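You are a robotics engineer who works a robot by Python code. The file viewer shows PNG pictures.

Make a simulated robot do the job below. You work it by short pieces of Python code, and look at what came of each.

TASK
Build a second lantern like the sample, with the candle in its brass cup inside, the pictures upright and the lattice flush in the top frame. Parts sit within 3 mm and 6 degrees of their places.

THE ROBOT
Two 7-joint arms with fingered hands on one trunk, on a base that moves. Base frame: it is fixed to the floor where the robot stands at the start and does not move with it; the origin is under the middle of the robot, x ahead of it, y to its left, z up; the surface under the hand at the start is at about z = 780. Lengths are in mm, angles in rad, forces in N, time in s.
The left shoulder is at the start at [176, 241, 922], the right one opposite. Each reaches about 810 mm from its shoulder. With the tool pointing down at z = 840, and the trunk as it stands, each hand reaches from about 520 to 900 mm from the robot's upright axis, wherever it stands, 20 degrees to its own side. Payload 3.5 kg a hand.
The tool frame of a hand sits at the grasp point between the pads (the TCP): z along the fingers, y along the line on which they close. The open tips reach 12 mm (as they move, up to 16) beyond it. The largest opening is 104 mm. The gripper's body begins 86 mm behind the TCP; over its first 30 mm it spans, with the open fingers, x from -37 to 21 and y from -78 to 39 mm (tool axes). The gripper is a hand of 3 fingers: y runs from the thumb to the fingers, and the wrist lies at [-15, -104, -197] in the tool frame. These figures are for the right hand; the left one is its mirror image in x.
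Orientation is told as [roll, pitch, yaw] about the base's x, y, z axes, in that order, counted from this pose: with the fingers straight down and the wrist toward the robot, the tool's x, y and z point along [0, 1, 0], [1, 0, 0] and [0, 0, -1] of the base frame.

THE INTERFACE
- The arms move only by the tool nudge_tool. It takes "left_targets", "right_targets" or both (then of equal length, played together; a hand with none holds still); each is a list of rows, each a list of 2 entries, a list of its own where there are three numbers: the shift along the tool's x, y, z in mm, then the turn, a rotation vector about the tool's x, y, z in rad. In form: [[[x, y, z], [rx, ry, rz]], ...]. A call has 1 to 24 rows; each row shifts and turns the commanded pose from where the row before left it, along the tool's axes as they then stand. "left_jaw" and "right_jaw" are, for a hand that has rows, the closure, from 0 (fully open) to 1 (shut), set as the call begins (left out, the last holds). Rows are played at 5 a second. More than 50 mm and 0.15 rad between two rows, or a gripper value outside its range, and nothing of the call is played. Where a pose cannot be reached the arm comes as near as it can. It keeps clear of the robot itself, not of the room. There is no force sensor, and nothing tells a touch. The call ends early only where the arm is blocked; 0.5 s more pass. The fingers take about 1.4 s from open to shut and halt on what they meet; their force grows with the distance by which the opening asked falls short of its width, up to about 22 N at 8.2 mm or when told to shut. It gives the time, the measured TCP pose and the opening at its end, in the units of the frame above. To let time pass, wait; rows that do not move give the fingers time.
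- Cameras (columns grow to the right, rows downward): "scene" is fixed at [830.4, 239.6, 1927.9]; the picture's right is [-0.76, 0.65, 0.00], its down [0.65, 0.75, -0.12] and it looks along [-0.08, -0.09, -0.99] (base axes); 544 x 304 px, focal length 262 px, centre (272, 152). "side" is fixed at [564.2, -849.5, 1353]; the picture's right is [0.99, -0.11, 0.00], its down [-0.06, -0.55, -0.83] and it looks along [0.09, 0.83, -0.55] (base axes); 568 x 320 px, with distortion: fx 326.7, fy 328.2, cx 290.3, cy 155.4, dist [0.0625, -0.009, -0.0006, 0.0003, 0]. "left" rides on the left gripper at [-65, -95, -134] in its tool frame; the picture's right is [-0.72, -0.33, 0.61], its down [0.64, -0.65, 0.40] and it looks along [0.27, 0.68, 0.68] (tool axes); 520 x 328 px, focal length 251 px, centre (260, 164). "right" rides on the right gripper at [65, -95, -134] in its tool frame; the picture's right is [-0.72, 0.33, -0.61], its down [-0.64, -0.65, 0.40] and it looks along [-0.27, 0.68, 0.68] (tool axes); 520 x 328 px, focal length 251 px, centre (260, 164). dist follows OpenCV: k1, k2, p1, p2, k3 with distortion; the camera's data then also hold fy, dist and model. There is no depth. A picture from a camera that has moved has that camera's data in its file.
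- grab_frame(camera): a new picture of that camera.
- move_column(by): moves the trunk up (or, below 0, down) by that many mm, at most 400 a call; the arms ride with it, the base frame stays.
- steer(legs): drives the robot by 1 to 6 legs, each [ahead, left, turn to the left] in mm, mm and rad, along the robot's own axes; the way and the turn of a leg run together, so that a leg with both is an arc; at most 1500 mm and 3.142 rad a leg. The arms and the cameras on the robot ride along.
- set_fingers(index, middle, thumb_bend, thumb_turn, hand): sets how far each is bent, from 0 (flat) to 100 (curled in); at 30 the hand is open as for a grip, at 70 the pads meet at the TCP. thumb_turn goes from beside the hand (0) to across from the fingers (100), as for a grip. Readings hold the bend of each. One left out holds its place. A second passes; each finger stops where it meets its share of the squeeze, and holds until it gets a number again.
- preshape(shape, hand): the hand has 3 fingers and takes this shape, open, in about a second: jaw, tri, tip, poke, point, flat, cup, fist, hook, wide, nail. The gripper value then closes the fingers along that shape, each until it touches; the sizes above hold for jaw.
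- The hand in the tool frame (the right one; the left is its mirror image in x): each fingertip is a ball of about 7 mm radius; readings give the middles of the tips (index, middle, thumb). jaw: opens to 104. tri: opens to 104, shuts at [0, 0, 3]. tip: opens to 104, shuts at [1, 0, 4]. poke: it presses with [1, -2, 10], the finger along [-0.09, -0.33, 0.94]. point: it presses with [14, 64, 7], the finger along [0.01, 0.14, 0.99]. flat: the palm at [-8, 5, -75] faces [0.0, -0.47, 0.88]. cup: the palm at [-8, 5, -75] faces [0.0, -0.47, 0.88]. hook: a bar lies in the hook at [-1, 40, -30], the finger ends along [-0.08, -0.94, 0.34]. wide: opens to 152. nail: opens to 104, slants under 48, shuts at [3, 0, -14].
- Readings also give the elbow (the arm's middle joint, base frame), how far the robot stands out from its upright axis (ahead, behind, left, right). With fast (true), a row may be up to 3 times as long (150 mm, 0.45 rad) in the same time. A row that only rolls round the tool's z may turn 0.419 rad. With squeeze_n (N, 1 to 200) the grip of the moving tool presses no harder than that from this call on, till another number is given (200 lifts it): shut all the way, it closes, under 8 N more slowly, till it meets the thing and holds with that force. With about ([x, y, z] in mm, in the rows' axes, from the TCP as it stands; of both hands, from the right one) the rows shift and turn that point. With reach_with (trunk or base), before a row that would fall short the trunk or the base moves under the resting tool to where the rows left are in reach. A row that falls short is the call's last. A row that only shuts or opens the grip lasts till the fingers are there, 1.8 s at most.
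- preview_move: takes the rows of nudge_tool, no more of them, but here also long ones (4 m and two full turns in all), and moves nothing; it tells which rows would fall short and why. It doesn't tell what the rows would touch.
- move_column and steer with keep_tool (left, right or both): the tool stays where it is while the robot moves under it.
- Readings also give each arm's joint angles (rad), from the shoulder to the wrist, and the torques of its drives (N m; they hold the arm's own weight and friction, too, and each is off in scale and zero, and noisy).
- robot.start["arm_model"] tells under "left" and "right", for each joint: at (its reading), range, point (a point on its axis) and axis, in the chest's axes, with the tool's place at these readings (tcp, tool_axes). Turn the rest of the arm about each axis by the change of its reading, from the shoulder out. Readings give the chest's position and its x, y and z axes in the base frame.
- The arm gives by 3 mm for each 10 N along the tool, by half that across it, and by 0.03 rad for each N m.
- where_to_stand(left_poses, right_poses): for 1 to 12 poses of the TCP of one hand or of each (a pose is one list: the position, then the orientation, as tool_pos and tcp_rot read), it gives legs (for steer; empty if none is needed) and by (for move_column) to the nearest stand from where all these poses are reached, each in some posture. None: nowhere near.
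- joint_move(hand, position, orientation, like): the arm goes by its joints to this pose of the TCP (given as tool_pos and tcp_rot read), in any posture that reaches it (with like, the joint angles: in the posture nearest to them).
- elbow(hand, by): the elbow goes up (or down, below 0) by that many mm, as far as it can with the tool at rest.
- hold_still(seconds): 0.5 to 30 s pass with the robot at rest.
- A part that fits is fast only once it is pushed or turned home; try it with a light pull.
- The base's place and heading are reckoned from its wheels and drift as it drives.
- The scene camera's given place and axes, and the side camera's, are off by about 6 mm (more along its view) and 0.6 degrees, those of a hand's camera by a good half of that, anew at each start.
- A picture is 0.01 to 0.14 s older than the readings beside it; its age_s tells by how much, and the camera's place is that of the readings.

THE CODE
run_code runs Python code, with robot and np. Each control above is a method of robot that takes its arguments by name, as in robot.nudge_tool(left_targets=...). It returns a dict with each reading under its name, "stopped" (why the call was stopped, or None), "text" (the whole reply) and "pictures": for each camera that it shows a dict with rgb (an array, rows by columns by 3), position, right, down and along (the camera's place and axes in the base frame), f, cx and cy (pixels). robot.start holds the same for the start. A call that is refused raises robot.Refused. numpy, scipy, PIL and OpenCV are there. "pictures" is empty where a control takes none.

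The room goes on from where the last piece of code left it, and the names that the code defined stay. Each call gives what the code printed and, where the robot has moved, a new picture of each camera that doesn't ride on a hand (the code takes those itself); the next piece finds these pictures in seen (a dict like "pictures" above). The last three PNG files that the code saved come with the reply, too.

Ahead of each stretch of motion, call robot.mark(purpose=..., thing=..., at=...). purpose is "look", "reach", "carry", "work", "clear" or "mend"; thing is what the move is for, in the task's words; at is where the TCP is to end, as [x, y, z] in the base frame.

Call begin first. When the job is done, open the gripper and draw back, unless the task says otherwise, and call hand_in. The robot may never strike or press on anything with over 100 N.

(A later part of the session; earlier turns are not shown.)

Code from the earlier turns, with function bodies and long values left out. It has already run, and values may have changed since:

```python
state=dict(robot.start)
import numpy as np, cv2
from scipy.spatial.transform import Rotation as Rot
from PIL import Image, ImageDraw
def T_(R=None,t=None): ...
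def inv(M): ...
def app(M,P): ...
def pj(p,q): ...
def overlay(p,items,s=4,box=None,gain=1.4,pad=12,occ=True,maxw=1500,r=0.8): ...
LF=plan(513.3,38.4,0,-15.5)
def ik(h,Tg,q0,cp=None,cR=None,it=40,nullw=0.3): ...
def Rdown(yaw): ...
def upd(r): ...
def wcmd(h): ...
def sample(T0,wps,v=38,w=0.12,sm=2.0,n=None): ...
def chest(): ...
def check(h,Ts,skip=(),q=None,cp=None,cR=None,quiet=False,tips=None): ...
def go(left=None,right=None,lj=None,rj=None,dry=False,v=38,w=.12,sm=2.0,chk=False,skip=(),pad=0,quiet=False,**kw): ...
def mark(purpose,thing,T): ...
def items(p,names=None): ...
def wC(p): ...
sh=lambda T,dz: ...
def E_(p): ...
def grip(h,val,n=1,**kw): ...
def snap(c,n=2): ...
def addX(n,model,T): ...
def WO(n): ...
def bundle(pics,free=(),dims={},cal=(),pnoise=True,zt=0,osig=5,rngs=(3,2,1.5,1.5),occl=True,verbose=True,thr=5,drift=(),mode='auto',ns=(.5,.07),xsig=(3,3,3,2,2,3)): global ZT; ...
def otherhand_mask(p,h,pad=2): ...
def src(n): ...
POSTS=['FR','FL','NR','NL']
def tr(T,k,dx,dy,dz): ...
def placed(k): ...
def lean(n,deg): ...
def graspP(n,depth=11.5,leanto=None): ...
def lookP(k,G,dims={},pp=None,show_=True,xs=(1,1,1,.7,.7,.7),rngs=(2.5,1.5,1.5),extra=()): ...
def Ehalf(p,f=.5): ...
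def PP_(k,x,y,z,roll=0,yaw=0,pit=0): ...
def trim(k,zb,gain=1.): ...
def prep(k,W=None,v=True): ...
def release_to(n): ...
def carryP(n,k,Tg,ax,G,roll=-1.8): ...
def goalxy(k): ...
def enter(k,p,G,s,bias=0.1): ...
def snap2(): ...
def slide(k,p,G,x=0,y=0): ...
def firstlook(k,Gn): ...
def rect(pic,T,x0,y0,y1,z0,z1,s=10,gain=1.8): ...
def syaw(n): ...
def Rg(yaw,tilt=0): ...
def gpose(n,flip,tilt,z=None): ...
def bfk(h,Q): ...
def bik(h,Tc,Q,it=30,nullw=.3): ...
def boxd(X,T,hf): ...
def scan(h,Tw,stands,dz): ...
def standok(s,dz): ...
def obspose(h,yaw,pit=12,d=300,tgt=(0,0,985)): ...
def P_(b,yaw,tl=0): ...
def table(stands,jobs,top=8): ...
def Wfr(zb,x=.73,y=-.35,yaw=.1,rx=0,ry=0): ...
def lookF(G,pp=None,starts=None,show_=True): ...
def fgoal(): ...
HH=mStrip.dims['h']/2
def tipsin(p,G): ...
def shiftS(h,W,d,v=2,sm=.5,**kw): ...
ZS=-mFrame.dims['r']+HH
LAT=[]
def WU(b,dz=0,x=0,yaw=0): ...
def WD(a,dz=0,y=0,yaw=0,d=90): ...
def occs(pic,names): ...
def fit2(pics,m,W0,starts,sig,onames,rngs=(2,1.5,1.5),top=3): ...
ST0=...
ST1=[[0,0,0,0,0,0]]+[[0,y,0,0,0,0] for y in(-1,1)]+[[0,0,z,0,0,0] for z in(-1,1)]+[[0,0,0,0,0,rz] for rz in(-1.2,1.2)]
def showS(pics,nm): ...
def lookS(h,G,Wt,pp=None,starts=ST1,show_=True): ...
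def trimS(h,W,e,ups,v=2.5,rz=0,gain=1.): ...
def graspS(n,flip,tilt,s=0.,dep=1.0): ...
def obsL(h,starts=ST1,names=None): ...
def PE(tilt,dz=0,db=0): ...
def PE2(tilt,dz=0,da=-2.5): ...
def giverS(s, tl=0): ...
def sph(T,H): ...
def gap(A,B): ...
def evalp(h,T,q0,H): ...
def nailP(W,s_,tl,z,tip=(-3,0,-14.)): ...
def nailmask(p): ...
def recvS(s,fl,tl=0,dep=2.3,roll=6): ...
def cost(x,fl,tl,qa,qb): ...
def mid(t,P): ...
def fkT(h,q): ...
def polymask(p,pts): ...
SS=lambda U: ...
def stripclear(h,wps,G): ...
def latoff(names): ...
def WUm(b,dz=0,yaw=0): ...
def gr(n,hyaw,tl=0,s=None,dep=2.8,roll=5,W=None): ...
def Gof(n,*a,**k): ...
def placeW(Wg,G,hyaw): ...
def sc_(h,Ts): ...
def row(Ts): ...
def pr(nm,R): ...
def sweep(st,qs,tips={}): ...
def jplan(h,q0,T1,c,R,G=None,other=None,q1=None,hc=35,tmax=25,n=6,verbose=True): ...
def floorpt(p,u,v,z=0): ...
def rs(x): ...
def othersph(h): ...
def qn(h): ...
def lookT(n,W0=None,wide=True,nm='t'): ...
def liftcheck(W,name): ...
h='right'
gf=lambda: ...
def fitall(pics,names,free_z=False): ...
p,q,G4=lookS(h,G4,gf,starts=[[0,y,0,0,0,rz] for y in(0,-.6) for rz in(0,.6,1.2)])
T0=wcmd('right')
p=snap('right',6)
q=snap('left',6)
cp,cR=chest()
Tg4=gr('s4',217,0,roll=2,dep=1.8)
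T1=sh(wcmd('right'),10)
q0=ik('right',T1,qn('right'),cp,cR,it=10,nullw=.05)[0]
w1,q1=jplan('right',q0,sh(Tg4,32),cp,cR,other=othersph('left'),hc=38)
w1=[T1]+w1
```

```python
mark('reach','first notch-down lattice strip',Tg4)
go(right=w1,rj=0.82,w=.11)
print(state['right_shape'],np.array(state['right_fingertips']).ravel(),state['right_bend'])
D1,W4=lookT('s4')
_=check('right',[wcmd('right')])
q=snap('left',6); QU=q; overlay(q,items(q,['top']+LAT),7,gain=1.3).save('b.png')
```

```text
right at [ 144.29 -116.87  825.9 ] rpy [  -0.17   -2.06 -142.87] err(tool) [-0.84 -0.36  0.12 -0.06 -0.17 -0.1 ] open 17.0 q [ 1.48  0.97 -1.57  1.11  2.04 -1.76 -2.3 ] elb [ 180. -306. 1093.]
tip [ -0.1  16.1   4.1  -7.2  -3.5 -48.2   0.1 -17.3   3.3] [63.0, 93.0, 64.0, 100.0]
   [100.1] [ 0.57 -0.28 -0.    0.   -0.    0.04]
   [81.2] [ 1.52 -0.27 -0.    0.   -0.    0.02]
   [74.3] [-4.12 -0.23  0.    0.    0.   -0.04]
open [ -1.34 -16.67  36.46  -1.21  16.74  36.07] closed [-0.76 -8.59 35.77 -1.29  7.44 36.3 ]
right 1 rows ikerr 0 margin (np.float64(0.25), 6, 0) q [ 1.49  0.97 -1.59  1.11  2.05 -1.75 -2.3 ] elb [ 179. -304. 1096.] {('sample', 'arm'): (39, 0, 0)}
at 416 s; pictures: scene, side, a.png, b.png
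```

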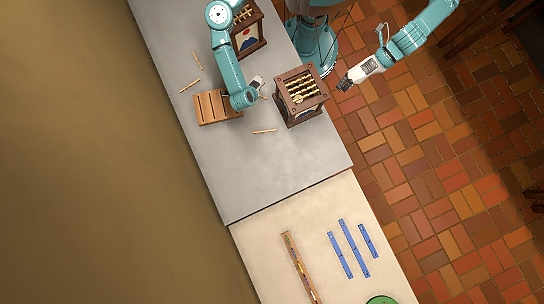

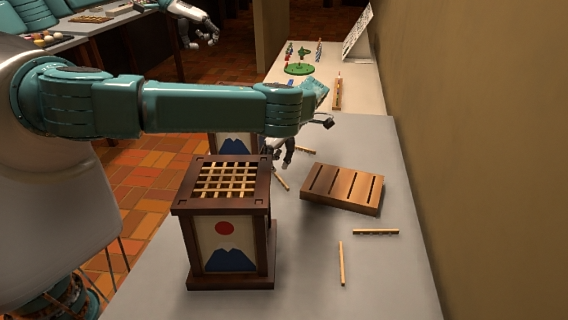

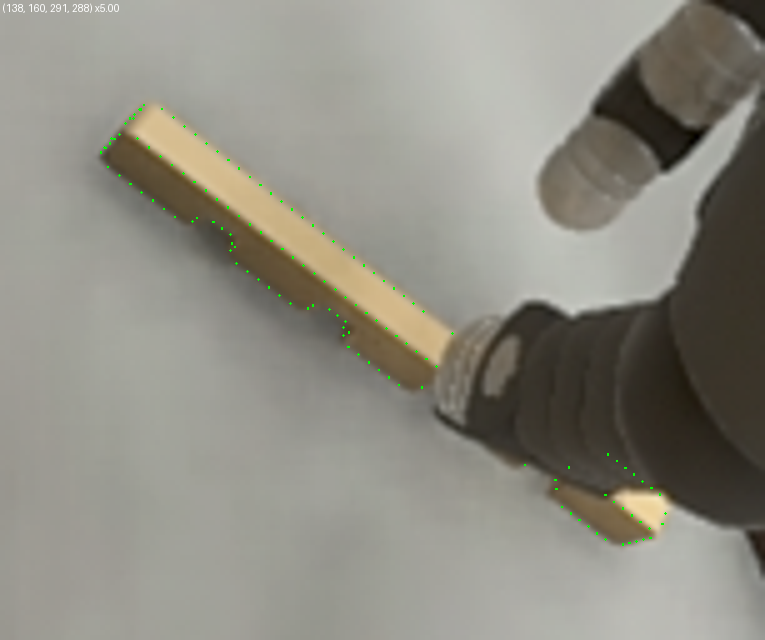

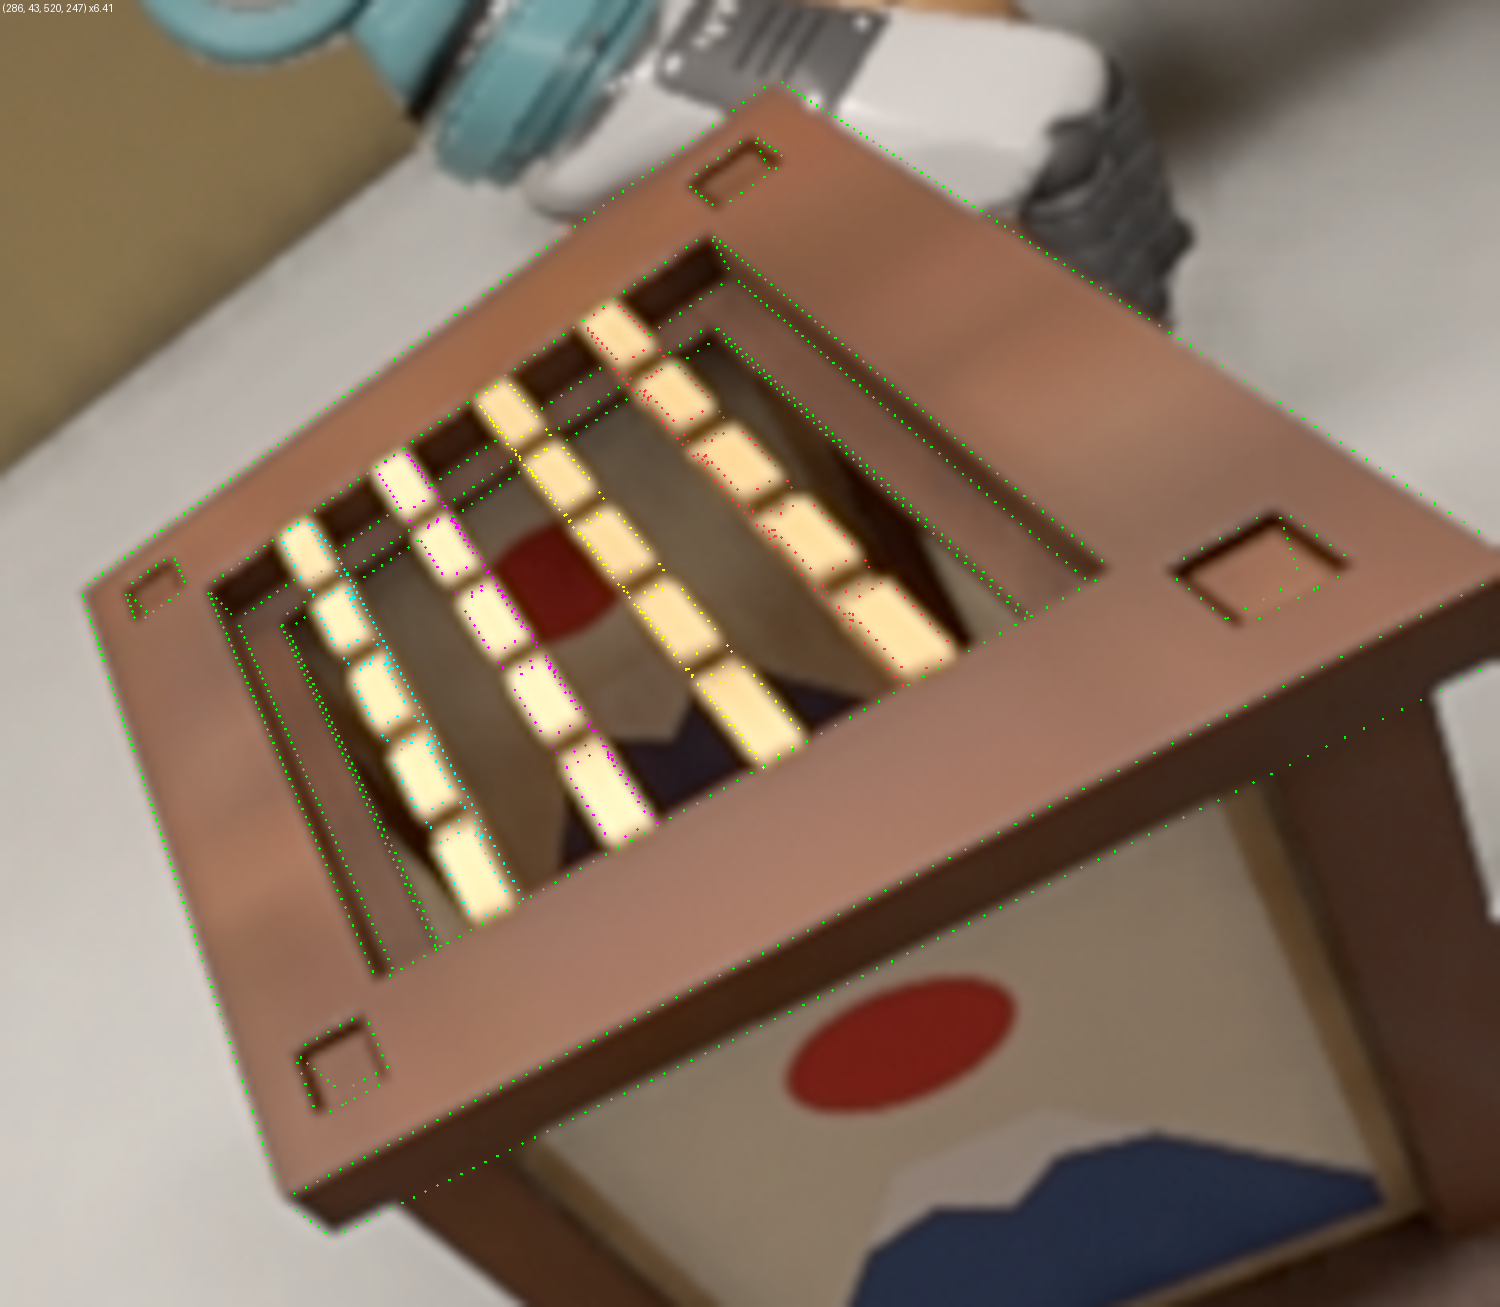

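```python
def rectify(q,z=0,s=8,half=60):
    g=np.arange(-half,half,1/s)+.5/s; A,B=np.meshgrid(g,g,indexing='ij')
    P=app(inv(wC(q))@WO('top'),np.c_[A.ravel(),B.ravel(),np.full(A.size,z)]); uv=pj(q,P).astype(np.float32)
    return cv2.remap(q['rgb'].astype(np.float32),uv[:,0].reshape(A.shape),uv[:,1].reshape(A.shape),cv2.INTER_CUBIC),g
def teeth(q,z=ZS+HH+.33):
    im,g=rectify(q,z); L=im[...,:2].mean(2); out={}
    for b in(33,11,-11,-33):
        bs=[];As=[]
        for a in(-42,-22,0,22,44):
            ia=np.abs(g-a)<4; ib=np.abs(g-b)<6.5; pr_=L[ia][:,ib].mean(0); gb=g[ib]; pk=pr_.max(); i0=pr_.argmax(); ed=[]
            for sl_,bg in((slice(i0,None,-1),pr_[:i0+1].min()),(slice(i0,None),pr_[i0:].min())):
                v=pr_[sl_]; x=gb[sl_]; th=(pk+bg)/2; j=np.argmax(v<th); ed.append(x[j-1]+(x[j]-x[j-1])*(v[j-1]-th)/(v[j-1]-v[j]))
            bs.append((np.mean(ed)-b,abs(ed[1]-ed[0])))
        bs=np.array(bs); c=np.polyfit([-42,-22,0,22,44],bs[:,0],1); out[b]=c
        print(b,'b off',bs[:,0].round(2),'w',bs[:,1].mean().round(2),'at a=-33,-11,11,33:',np.polyval(c,[-33,-11,11,33]).round(2))
    Image.fromarray(np.clip(im[::-1,::-1],0,255).astype(np.uint8)).save('c.png'); return out
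print(ZS,HH)
bundle([(QU,['top','base']+POSTS)],free=[],verbose=False,rngs=(2.5,1.5,1.5))
TE=teeth(QU)
```

```text
-5.910410184851067 5.630877285513677
33 b off [0.54 0.45 0.35 0.22 0.02] w 7.45 at a=-33,-11,11,33: [0.51 0.38 0.25 0.12]
11 b off [0.29 0.33 0.3  0.47 0.45] w 7.21 at a=-33,-11,11,33: [0.3  0.34 0.39 0.44]
-11 b off [0.33 0.34 0.47 0.42 0.45] w 7.06 at a=-33,-11,11,33: [0.35 0.38 0.42 0.45]
-33 b off [1.35 1.13 0.99 0.85 0.69] w 7.05 at a=-33,-11,11,33: [1.25 1.08 0.92 0.76]
at 416 s; pictures: c.png
```

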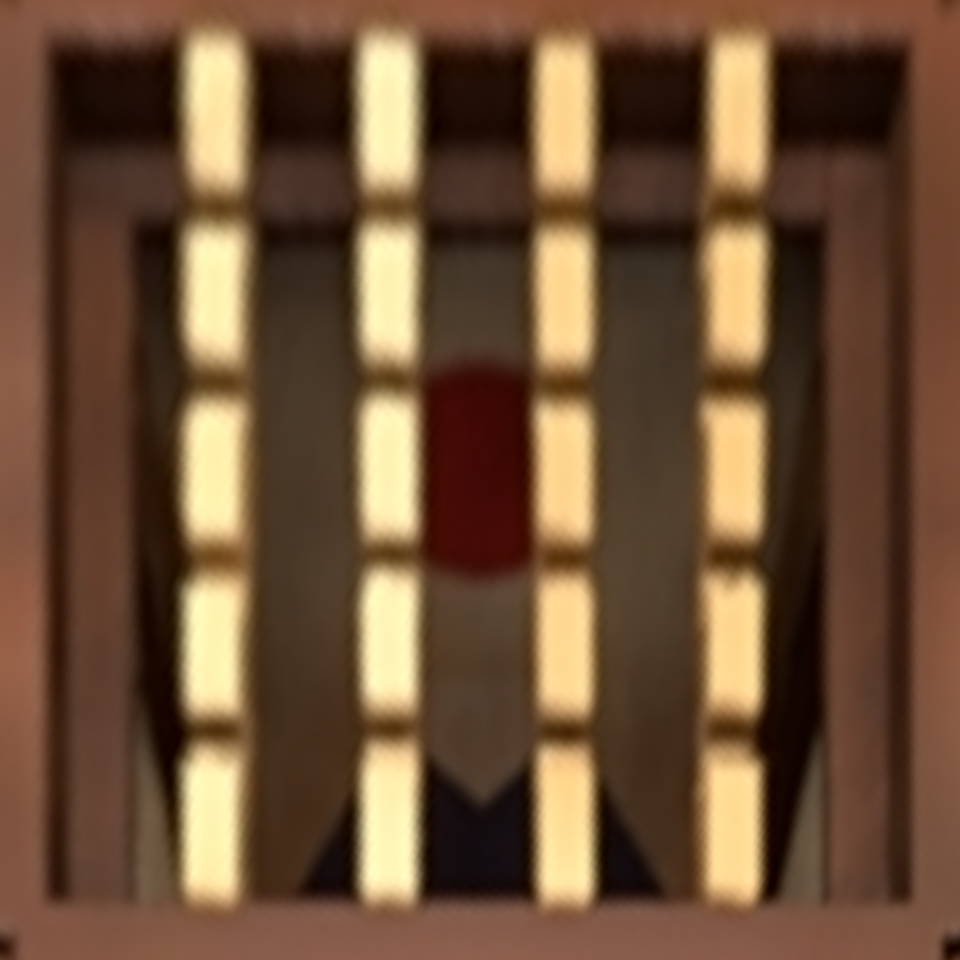

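```python
Tg=E_(D1)@gr('s4',217,0,W=W4,dep=2.2,roll=2)
go(right=[(sh(Tg,8),12),(Tg,4)],sm=1.5)
D2,W4=lookT('s4',W4,False); _=check('right',[wcmd('right')])
```

```text
right at [ 145.99 -119.01  793.7 ] rpy [  -0.11   -1.83 -142.98] err(tool) [ 0.55  0.17 -0.51  0.13 -0.26 -0.12] open 17.0 q [ 1.41  0.93 -1.57  1.04  2.02 -1.72 -2.36] elb [ 169. -296. 1078.]
   [69.8] [ 0.79  0.28 -0.08  0.   -0.    0.04]
   [63.7] [ 0.15  0.31 -0.03  0.    0.    0.05]
open [  0.13 -15.48   3.9    0.28  17.93   3.58] closed [ 0.72 -7.4   3.23  0.2   8.63  3.8 ]
right 1 rows ikerr 0 margin (np.float64(0.29), 6, 0) q [ 1.42  0.93 -1.58  1.04  2.03 -1.71 -2.36] elb [ 172. -298. 1080.] {('table', 'hand'): (1, 0, 20), ('sample', 'arm'): (22, 0, 0)}
at 417 s; pictures: scene, side, a.png
```

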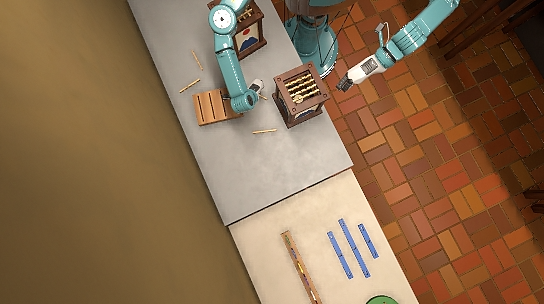

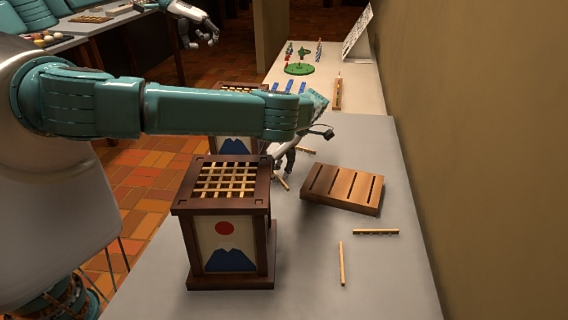

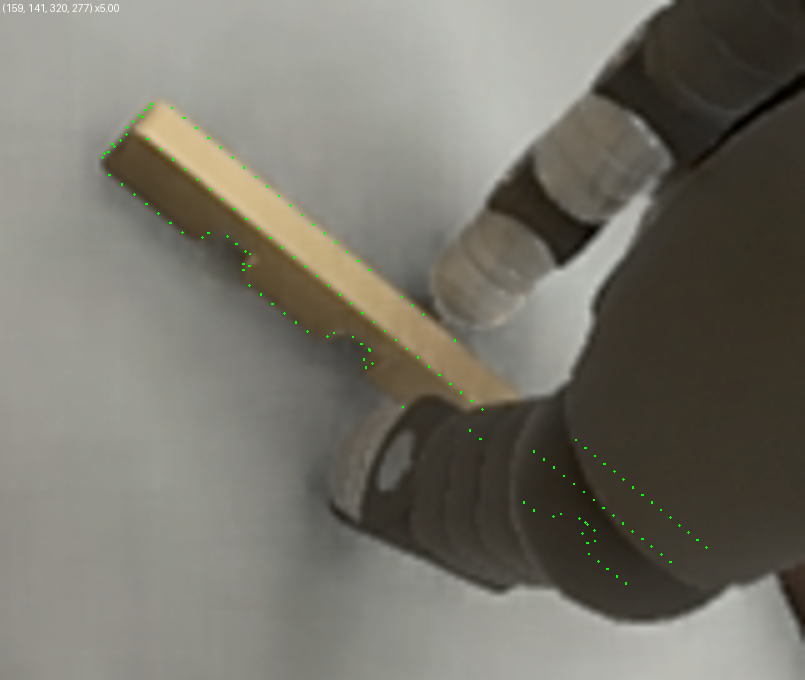

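```python
grip('right',1.0,squeeze_n=3)
mark('carry','first notch-down lattice strip',WD(33)@T_(np.eye(3),[0,0,-7]))
GD=liftcheck(W4,'s4')
```

```text
right at [ 146.08 -118.98  793.7 ] rpy [  -0.11   -1.83 -142.98] err(tool) [ 0.58  0.08 -0.51  0.13 -0.26 -0.12] open 2.2 q [ 1.41  0.93 -1.57  1.04  2.02 -1.72 -2.36] elb [ 169. -296. 1078.]
tips [  0.5   8.8   3.7  -8.6  -2.6 -50.3   0.1  -9.2   2.5] bend [68.0, 95.0, 69.0, 100.0]
[ 0.74 -8.09  4.06  0.32  9.94  4.65]
right at [ 144.15 -117.53  811.1 ] rpy [  -0.11   -1.83 -142.98] err(tool) [-1.74  0.73  0.11  0.13 -0.26 -0.12] open 1.7 q [ 1.44  0.95 -1.55  1.08  2.02 -1.75 -2.33] elb [ 175. -305. 1089.]
   [75.2] [ 0.28 -0.09  0.51  2.94 -1.68 -1.61]
   [74.7] [ 0.3  -0.43  0.03  2.85 -1.15 -2.01]
   [73.6] [ 0.2  -0.88 -0.61  2.53  0.96 -3.51]
[-0.07 -6.96  4.7   0.18 10.1   4.66] [ 144.39 -118.05  803.52    3.51    0.14  -51.39]
at 420 s; pictures: scene, side, a.png
```

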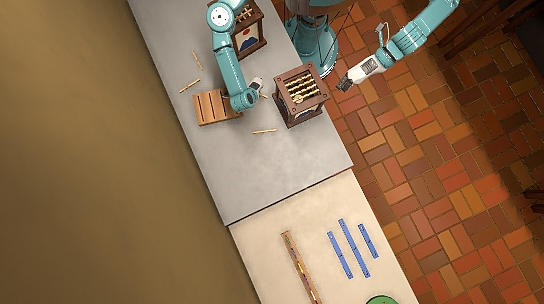

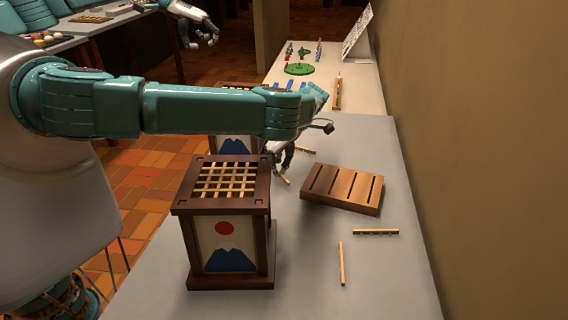

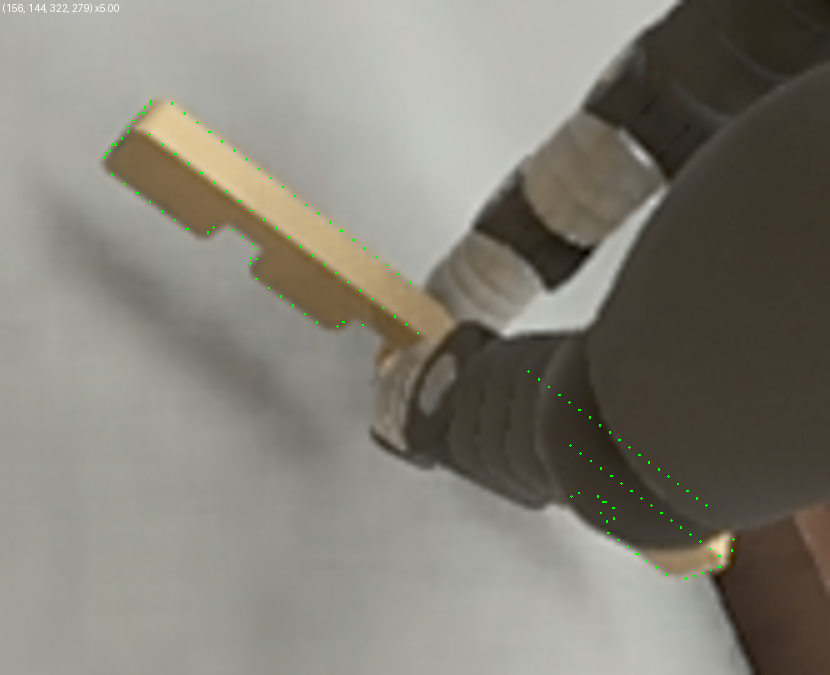

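```python
def goalD(a,G,x=0.1,y=0.5,yaw=0):
    d=90 if (LF[:3,:3]@Rdown(180)[:,0])@(WD(a,d=90)@inv(G))[:3,0]>0 else -90
    return lambda dz=0:WD(a+x,dz,y,yaw,d)
gD=goalD(33,GD)
Thov=gD(18)@inv(GD)
T1=sh(wcmd('right'),20); q0=ik('right',T1,qn('right'),cp,cR,it=10,nullw=.05)[0]
w2,q2=jplan('right',q0,sh(Thov,28),cp,cR,G=GD,other=othersph('left'))
w2=[T1]+w2+[(Thov,12)]
go(right=w2,dry=True); stripclear('right',w2,GD)
```

```text
q1 [ 1.85  0.8  -1.46  1.11  2.28 -1.66 -1.34] min hand/arm/body/other/margin [ 35.  53. 245. 113.  30.] [(160, -94, 881), (160, -71, 937), (144, -48, 992), (115, -28, 1032), (77, -12, 1046)]
right 14 rows ikerr 0 margin (np.float64(0.26), 6, 0) q [ 1.81  0.82 -1.51  1.14  2.29 -1.6  -1.37] elb [ 156. -260. 1164.] {('table', 'hand'): (28, 0, 12), ('sample', 'arm'): (35, 0, 0), ('lantern', 'hand'): (9, 13, 20)}
arm-arm 98.0
every row is in reach
[24, 32, 41, 50, 56, 55, 47, 41, 29, 33, 29, 19, 9, 6]
at 420 s; pictures: scene, side
```

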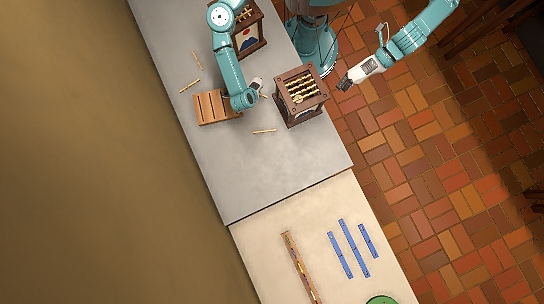

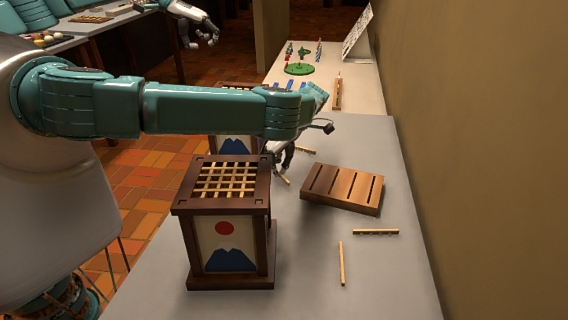

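```python
go(right=w2,v=30,w=.1)
def lookD(G,gD,starts=ST1):
    p,q,G=lookS('right',G,gD,starts=starts); M=inv(WO('top'))@WO('h'); G0=inv(WO('top'))@gD()
    lookD.d=np.r_[(M-G0)[:3,3],np.degrees(Rot.from_matrix(M[:3,:3]@G0[:3,:3].T).as_rotvec())]; print('in frame axes: da,db,up, about a,b,z',lookD.d); return p,q,G
p,q,GD=lookD(GD,gD,ST0)
```

```text
right at [  34.48   -0.52 1009.8 ] rpy [  1.38  -4.76 178.45] err(tool) [ 1.14  0.39  0.31 -0.04 -0.27  0.03] open 1.7 q [ 1.75  0.82 -1.4   1.14  2.23 -1.62 -1.35] elb [ 153. -259. 1158.]
   [56.  84.3] [-0.36 -0.47 -0.3   1.45  1.73 -1.43]
   [44.2 92.1] [-0.39 -0.21 -0.67  2.7   1.21 -2.06]
   [37.4 92.4] [-0.37 -0.09 -0.74  2.78  0.84 -2.49]
track [-0.2  -0.58 -0.3   0.06 -0.25  0.1 ] top [  0.73  -0.31 990.07   0.01  -0.06   0.12]
strip vs goal (along, across, up, roll, pitch, yaw) [ -0.69  -1.07 -18.47   1.58   1.53  -1.31] sd [0.1  0.09 0.08 0.8  0.14 0.13] | tips [ 0.24  7.32 -4.58  0.91 -9.71 -4.09]
in frame axes: da,db,up, about a,b,z [ 1.07  0.69 18.47 -1.53 -1.58  1.31]
at 424 s; pictures: scene, side, a.png
```

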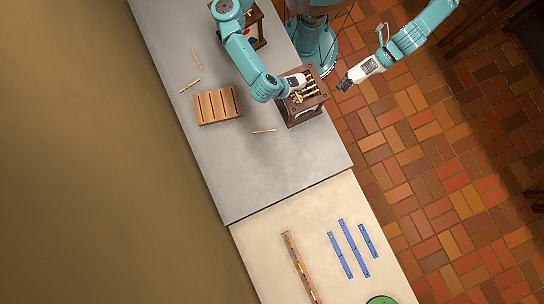

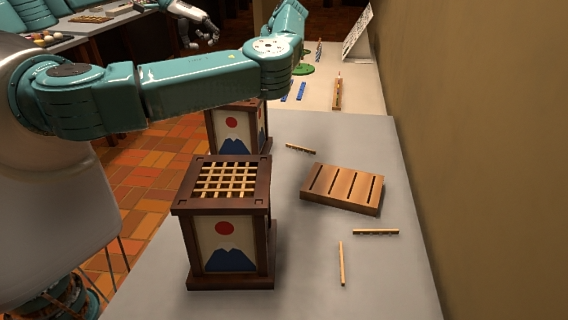

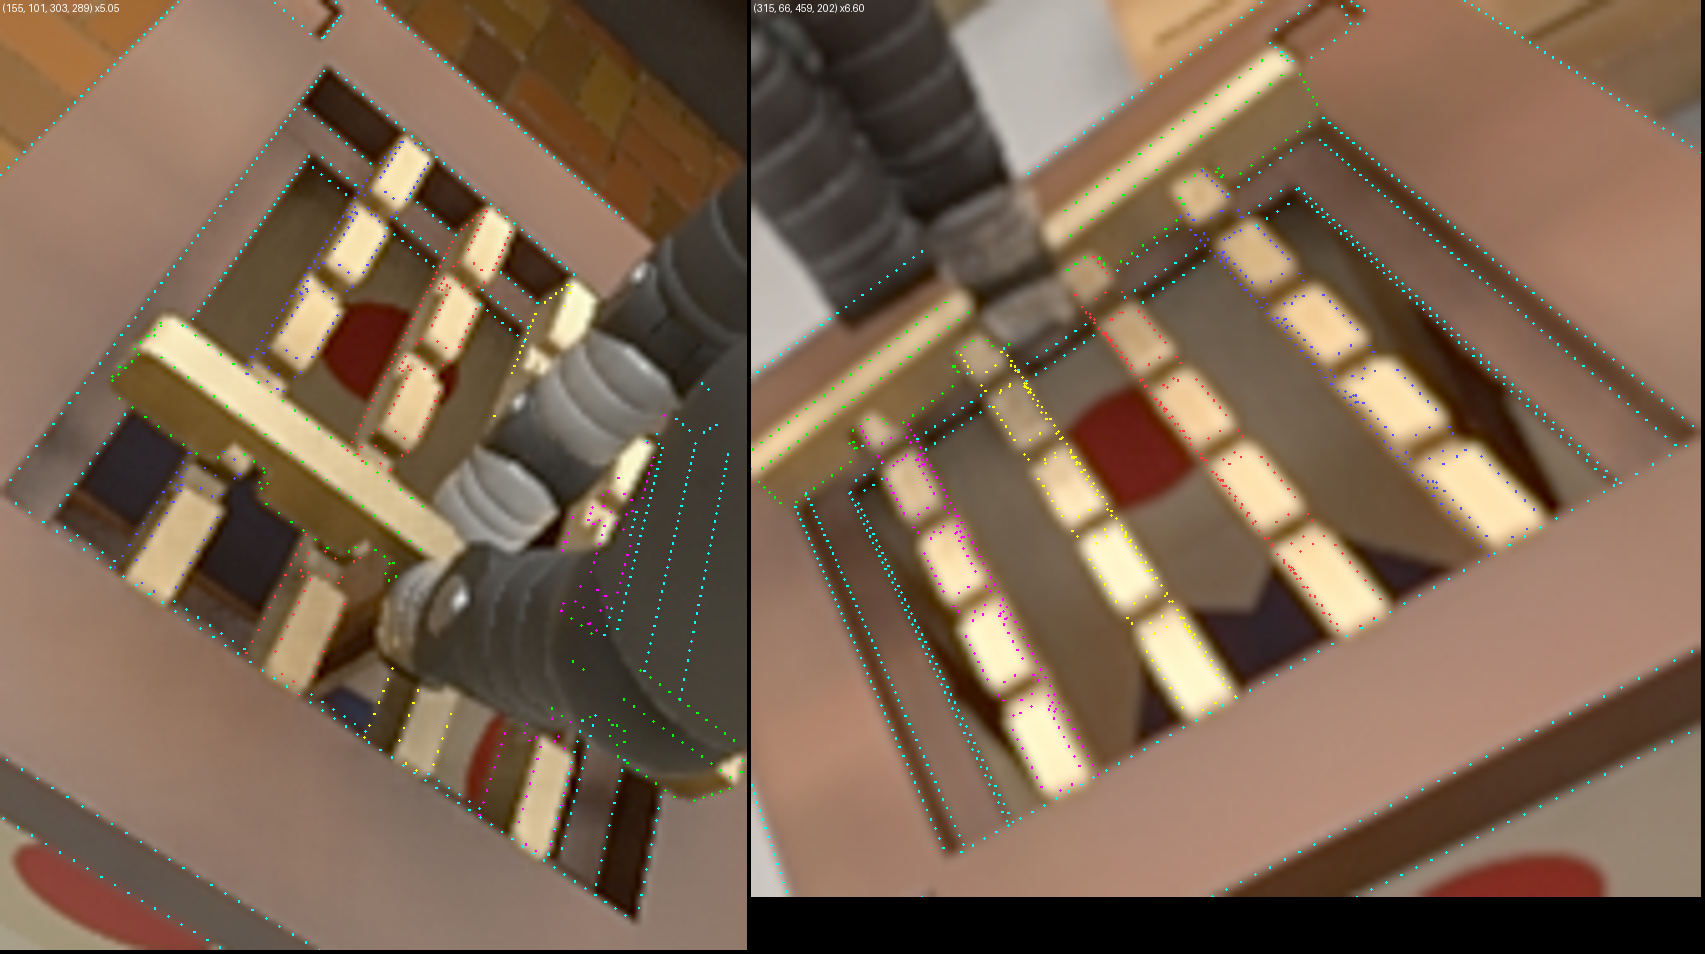

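```python
gD=goalD(33,GD,0.1,0.35)
go(right=[(E_(p)@gD(13.2)@inv(GD),2.5)],sm=.5,quiet=True)
STD=[[0,y,z,0,ry,rz] for y,z in((0,0),(.3,-.4),(-.3,.4)) for ry,rz in((0,0),(-.6,-.8),(.6,.8))]
p,q,GD=lookD(GD,gD,STD)
```

```text
[57. 74.] [0.1  0.06 0.23 0.67 0.18 2.21]
   [31.8 86.9] [ 0.03  0.61 -0.49  3.34 -1.16  0.65]
   [23.7 86.2] [ 0.14 -0.07  0.02  3.62 -0.96  0.87]
track [ 0.16  0.04 -1.09  0.3   0.02 -0.22] top [  0.69  -0.32 990.1    0.    -0.07   0.09]
strip vs goal (along, across, up, roll, pitch, yaw) [  0.48   0.53 -13.78   0.91   0.41   1.84] sd [0.11 0.09 0.08 0.8  0.13 0.12] | tips [ 1.41  8.62 -3.25  1.34 -9.91 -3.99]
in frame axes: da,db,up, about a,b,z [-0.53 -0.48 13.78 -0.41 -0.91 -1.84]
at 425 s; pictures: scene, side, a.png
```

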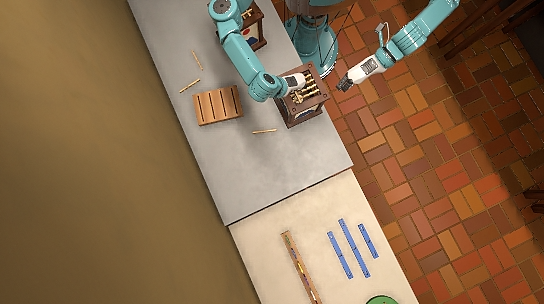

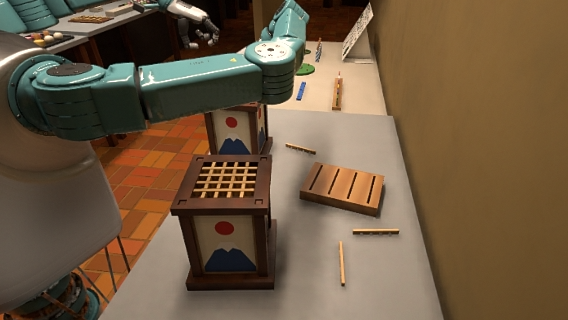

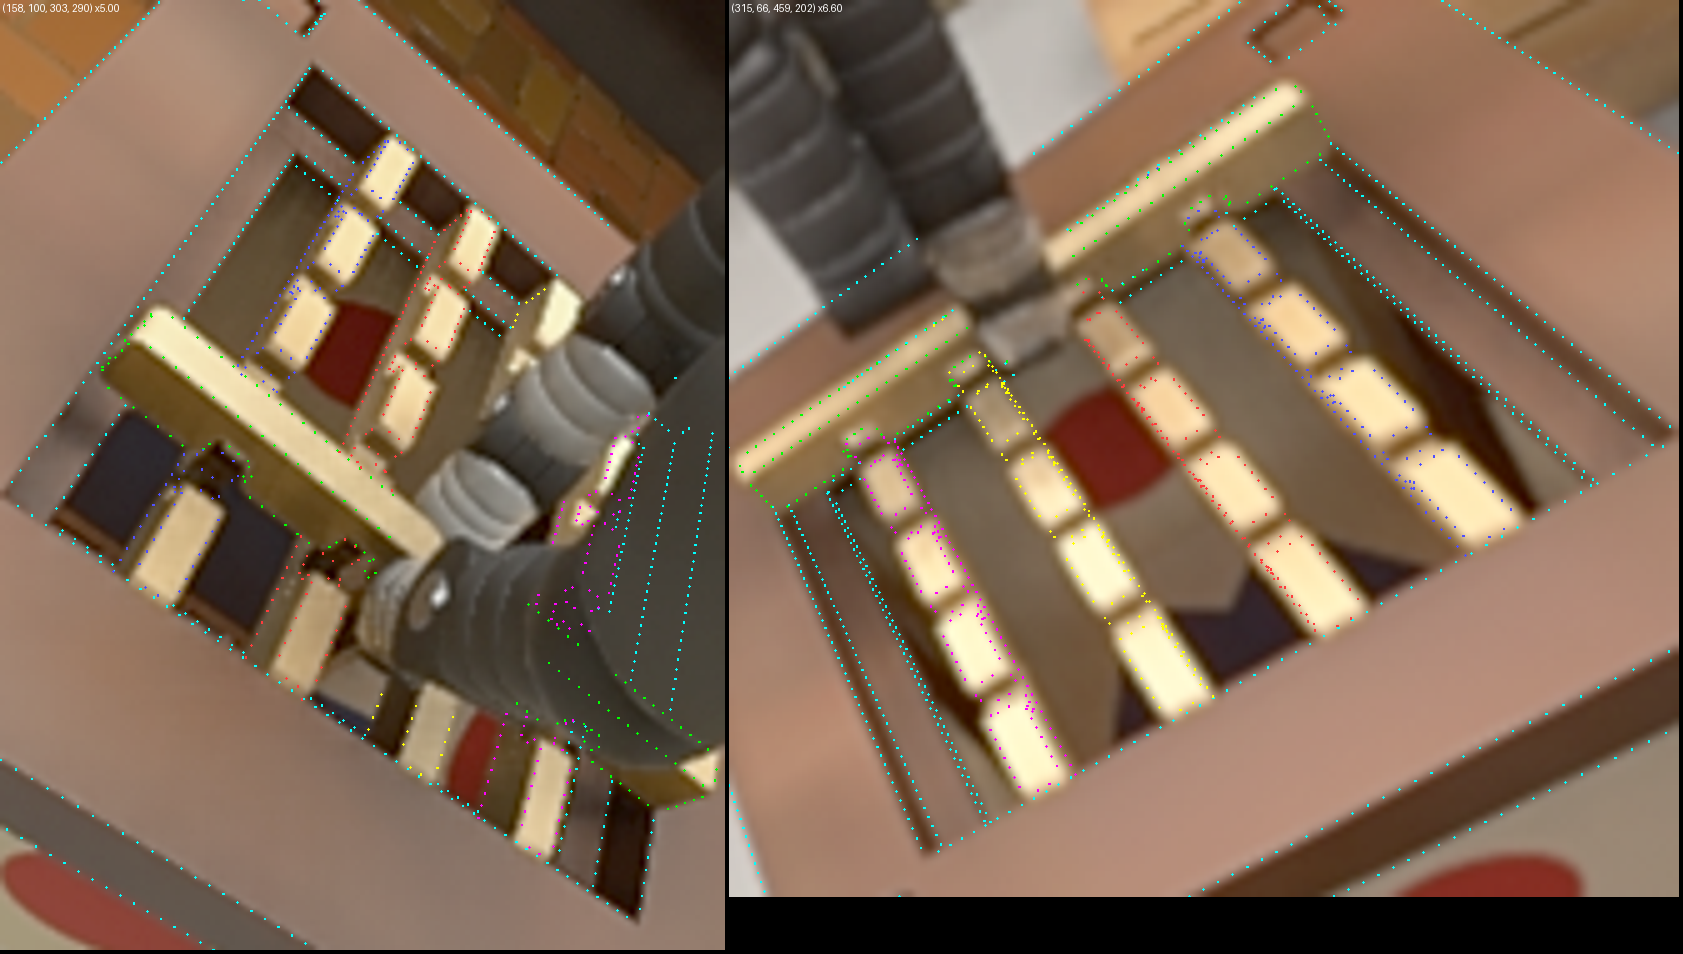

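```python
def trimD(d,ups,v=1.5,rot=(0,0,1.),gain=(1,1)):
    T=wcmd('right'); R=WO('top')[:3,:3]; c=WO('h')[:3,3]; dR=R@Rot.from_rotvec(-np.radians(d[3:]*np.array(rot))).as_matrix()@R.T; wps=[]
    for i,u in enumerate(ups):
        X=T.copy(); X[:3,:3]=dR@T[:3,:3]; X[:3,3]=c+dR@(T[:3,3]-c)+R@np.array([-d[0]*gain[0],-d[1]*gain[1],u-d[2]]); wps.append((X,1.2 if i==0 and len(ups)>1 else v))
    return go(right=wps,sm=.5,quiet=True)
trimD(lookD.d,[12.8],rot=(0,0,.9),gain=(.8,.8))
p,q,GD=lookD(GD,gD,STD)
```

```text
[44.4 73.3] [ 0.43  0.54 -0.03  1.32 -0.05  3.47]
   [34.8 78.1] [ 0.43  0.1  -0.    4.02 -0.2   3.24]
   [31.1 77.7] [ 0.43  0.9  -0.47  2.74 -1.13  2.1 ]
track [-0.53  0.03 -0.54  0.24  0.03  0.15] top [  0.78  -0.3  990.07   0.01  -0.06   0.13]
strip vs goal (along, across, up, roll, pitch, yaw) [ -0.13   0.78 -12.31   2.19   0.4    4.06] sd [0.1  0.12 0.09 0.96 0.14 0.15] | tips [ 1.47  7.93 -3.41  0.18 -8.32 -3.55]
in frame axes: da,db,up, about a,b,z [-0.78  0.13 12.31 -0.4  -2.19 -4.06]
at 425 s; pictures: scene, side, a.png
```

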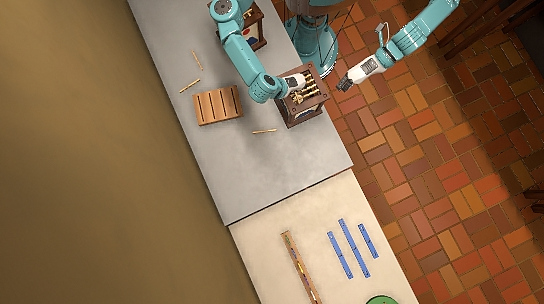

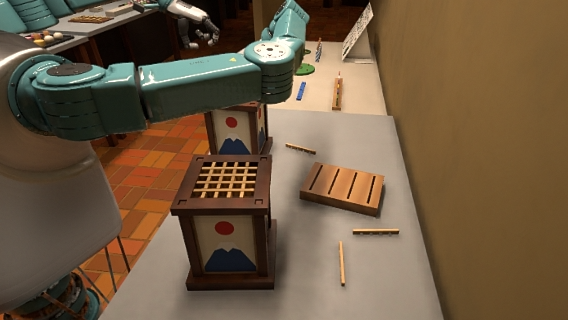

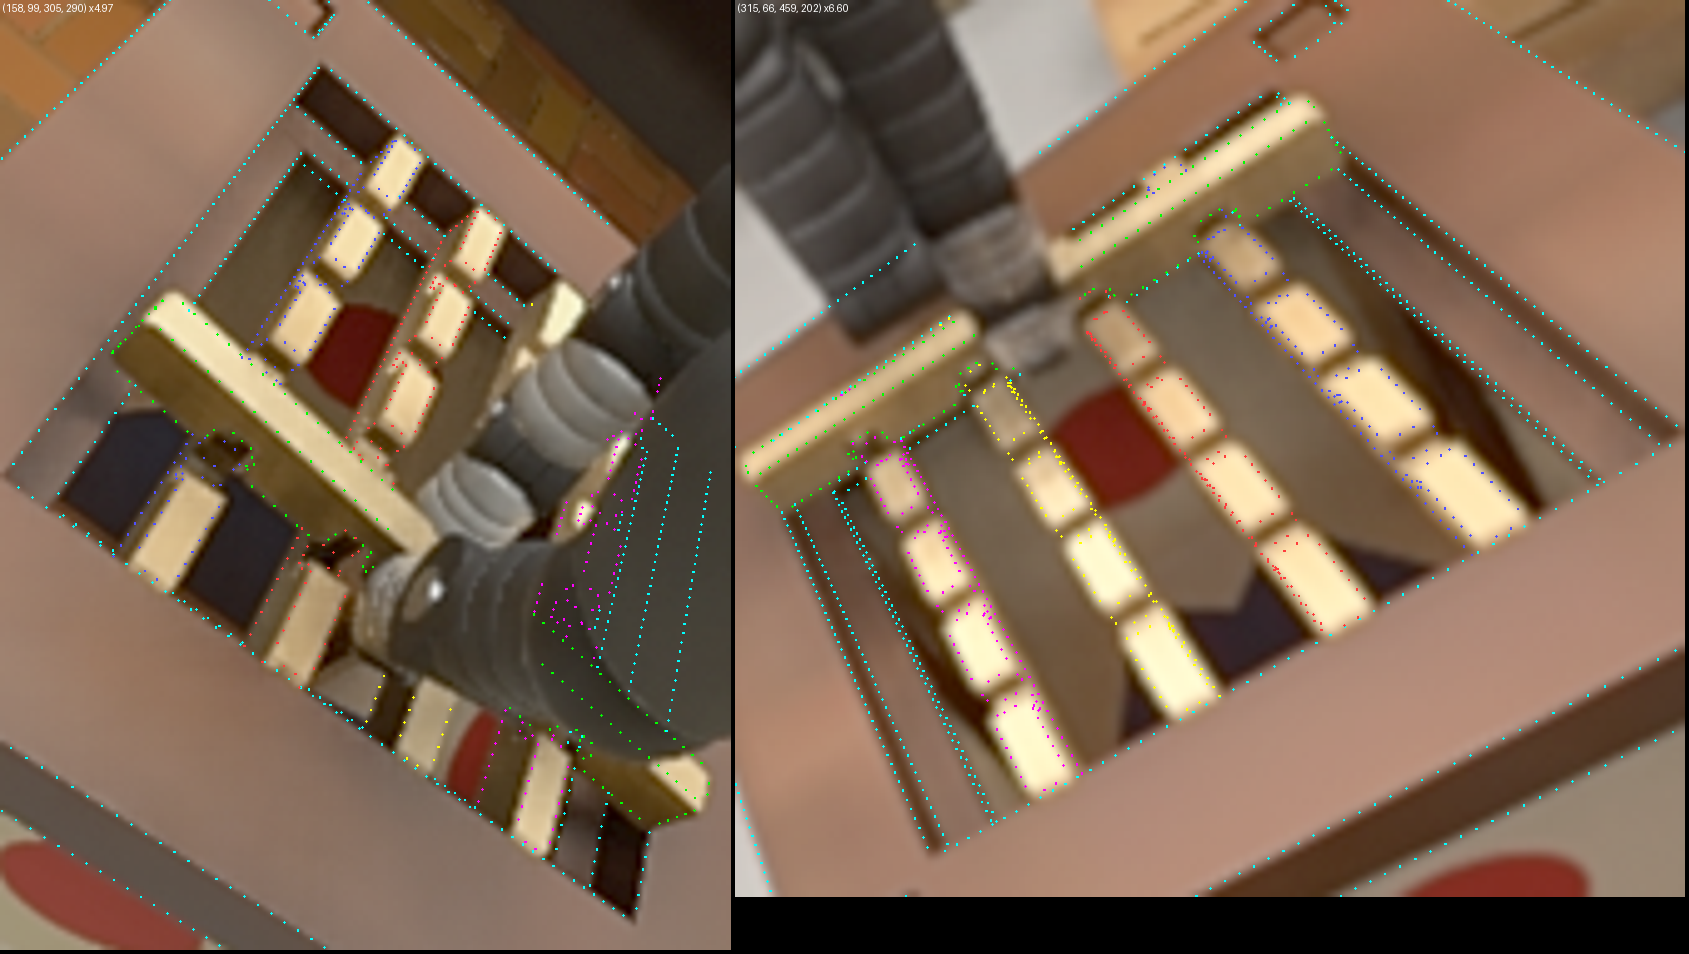

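```python
print(p['tips'].ravel())
r=upd(robot.hold_still(seconds=1.5)); print(np.array(state['right_fingertips']).ravel(),state['right_bend'])
p,q,GD=lookD(GD,gD,[[0,0,0,0,0,rz] for rz in(-2,-1,0,1,2,3)])
```

```text
[  1.3   9.    5.7  -8.4  -2.8 -53.1   0.8  -7.1   3.2]
[  0.9   7.8   3.6  -8.4  -2.8 -53.1   0.9  -9.4   3.3] [68.0, 97.0, 68.0, 100.0]
   [59.1 75.8] [-0.17 -0.87 -0.45 -1.42  0.65 -1.8 ]
   [51.4 44.9] [-0.14  0.25  0.79 -1.7  -1.27  0.16]
   [40.6 46.1] [-0.28 -0.04  1.08 -0.18 -0.79  1.19]
track [-0.34 -0.27 -0.53  0.28 -0.02  0.16] top [  0.73  -0.31 990.09  -0.    -0.05   0.09]
strip vs goal (along, across, up, roll, pitch, yaw) [ -0.08  -0.41 -12.74   0.78   0.97   2.25] sd [0.11 0.1  0.08 0.81 0.13 0.12] | tips [ 0.99  7.48 -4.66  0.68 -9.63 -2.89]
in frame axes: da,db,up, about a,b,z [ 0.41  0.08 12.74 -0.97 -0.78 -2.25]
at 427 s; pictures: scene, side, a.png
```

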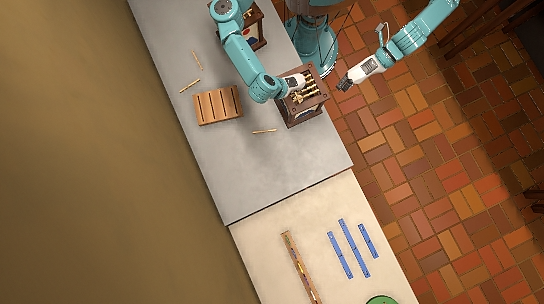

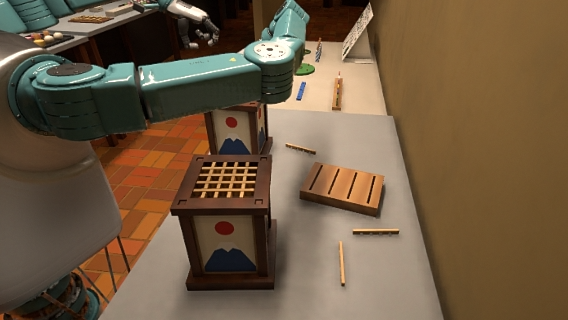

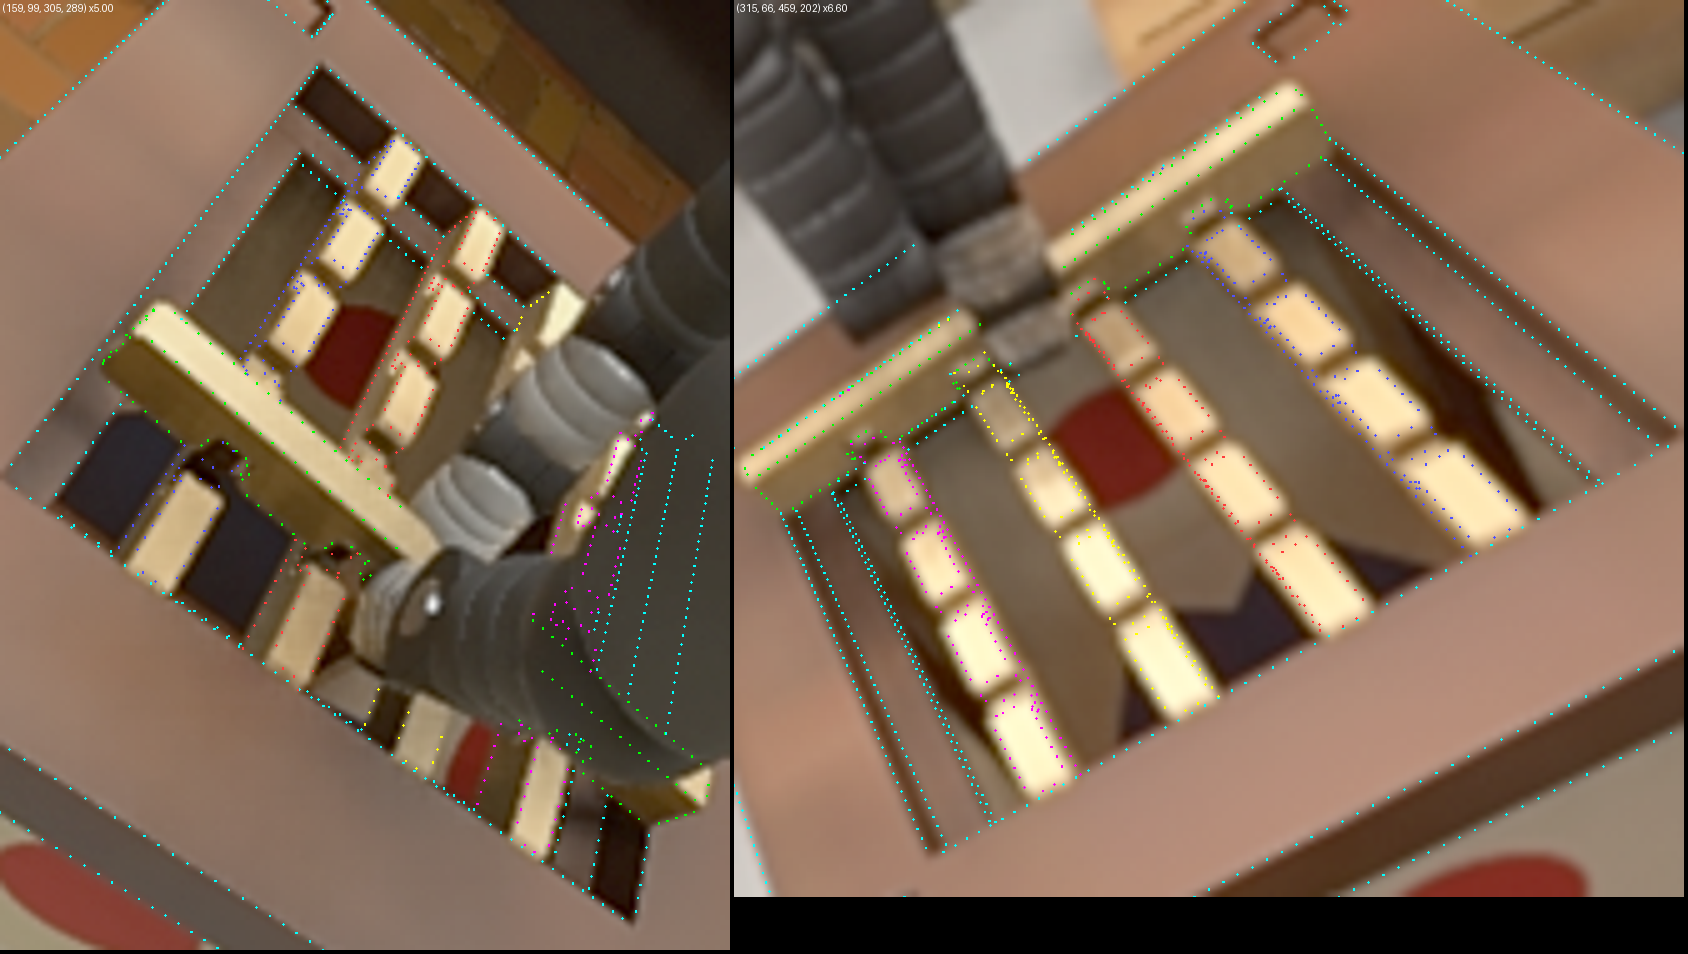

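```python
d=lookD.d.copy()
trimD(d,[12.4,6.8],v=3,rot=(.6,0,.9),gain=(.5,1))
p,q,GD=lookD(GD,gD,[[0,y,0,0,0,rz] for rz in(-3,-1.5,0,1.5,3) for y in(-.8,.8)])
```

```text
[49.4 70.5] [ 0.01  0.21  0.08 -0.95 -0.16  0.14]
   [37.9 72.1] [ 0.02  0.41 -0.27  0.49 -0.68 -0.65]
   [36.4 68.4] [ 0.05 -0.35  0.29  1.01  0.4   0.78]
track [-0.15 -0.16 -0.7   0.07 -0.05  0.14] top [  0.7   -0.22 990.09  -0.01  -0.06   0.14]
strip vs goal (along, across, up, roll, pitch, yaw) [ 0.32  0.09 -6.9  -0.38  0.18  0.39] sd [0.12 0.13 0.08 1.03 0.14 0.14] | tips [ 0.99  7.34 -4.62  0.63 -9.8  -3.14]
in frame axes: da,db,up, about a,b,z [-0.09 -0.32  6.9  -0.18  0.38 -0.39]
at 428 s; pictures: scene, side, a.png
```

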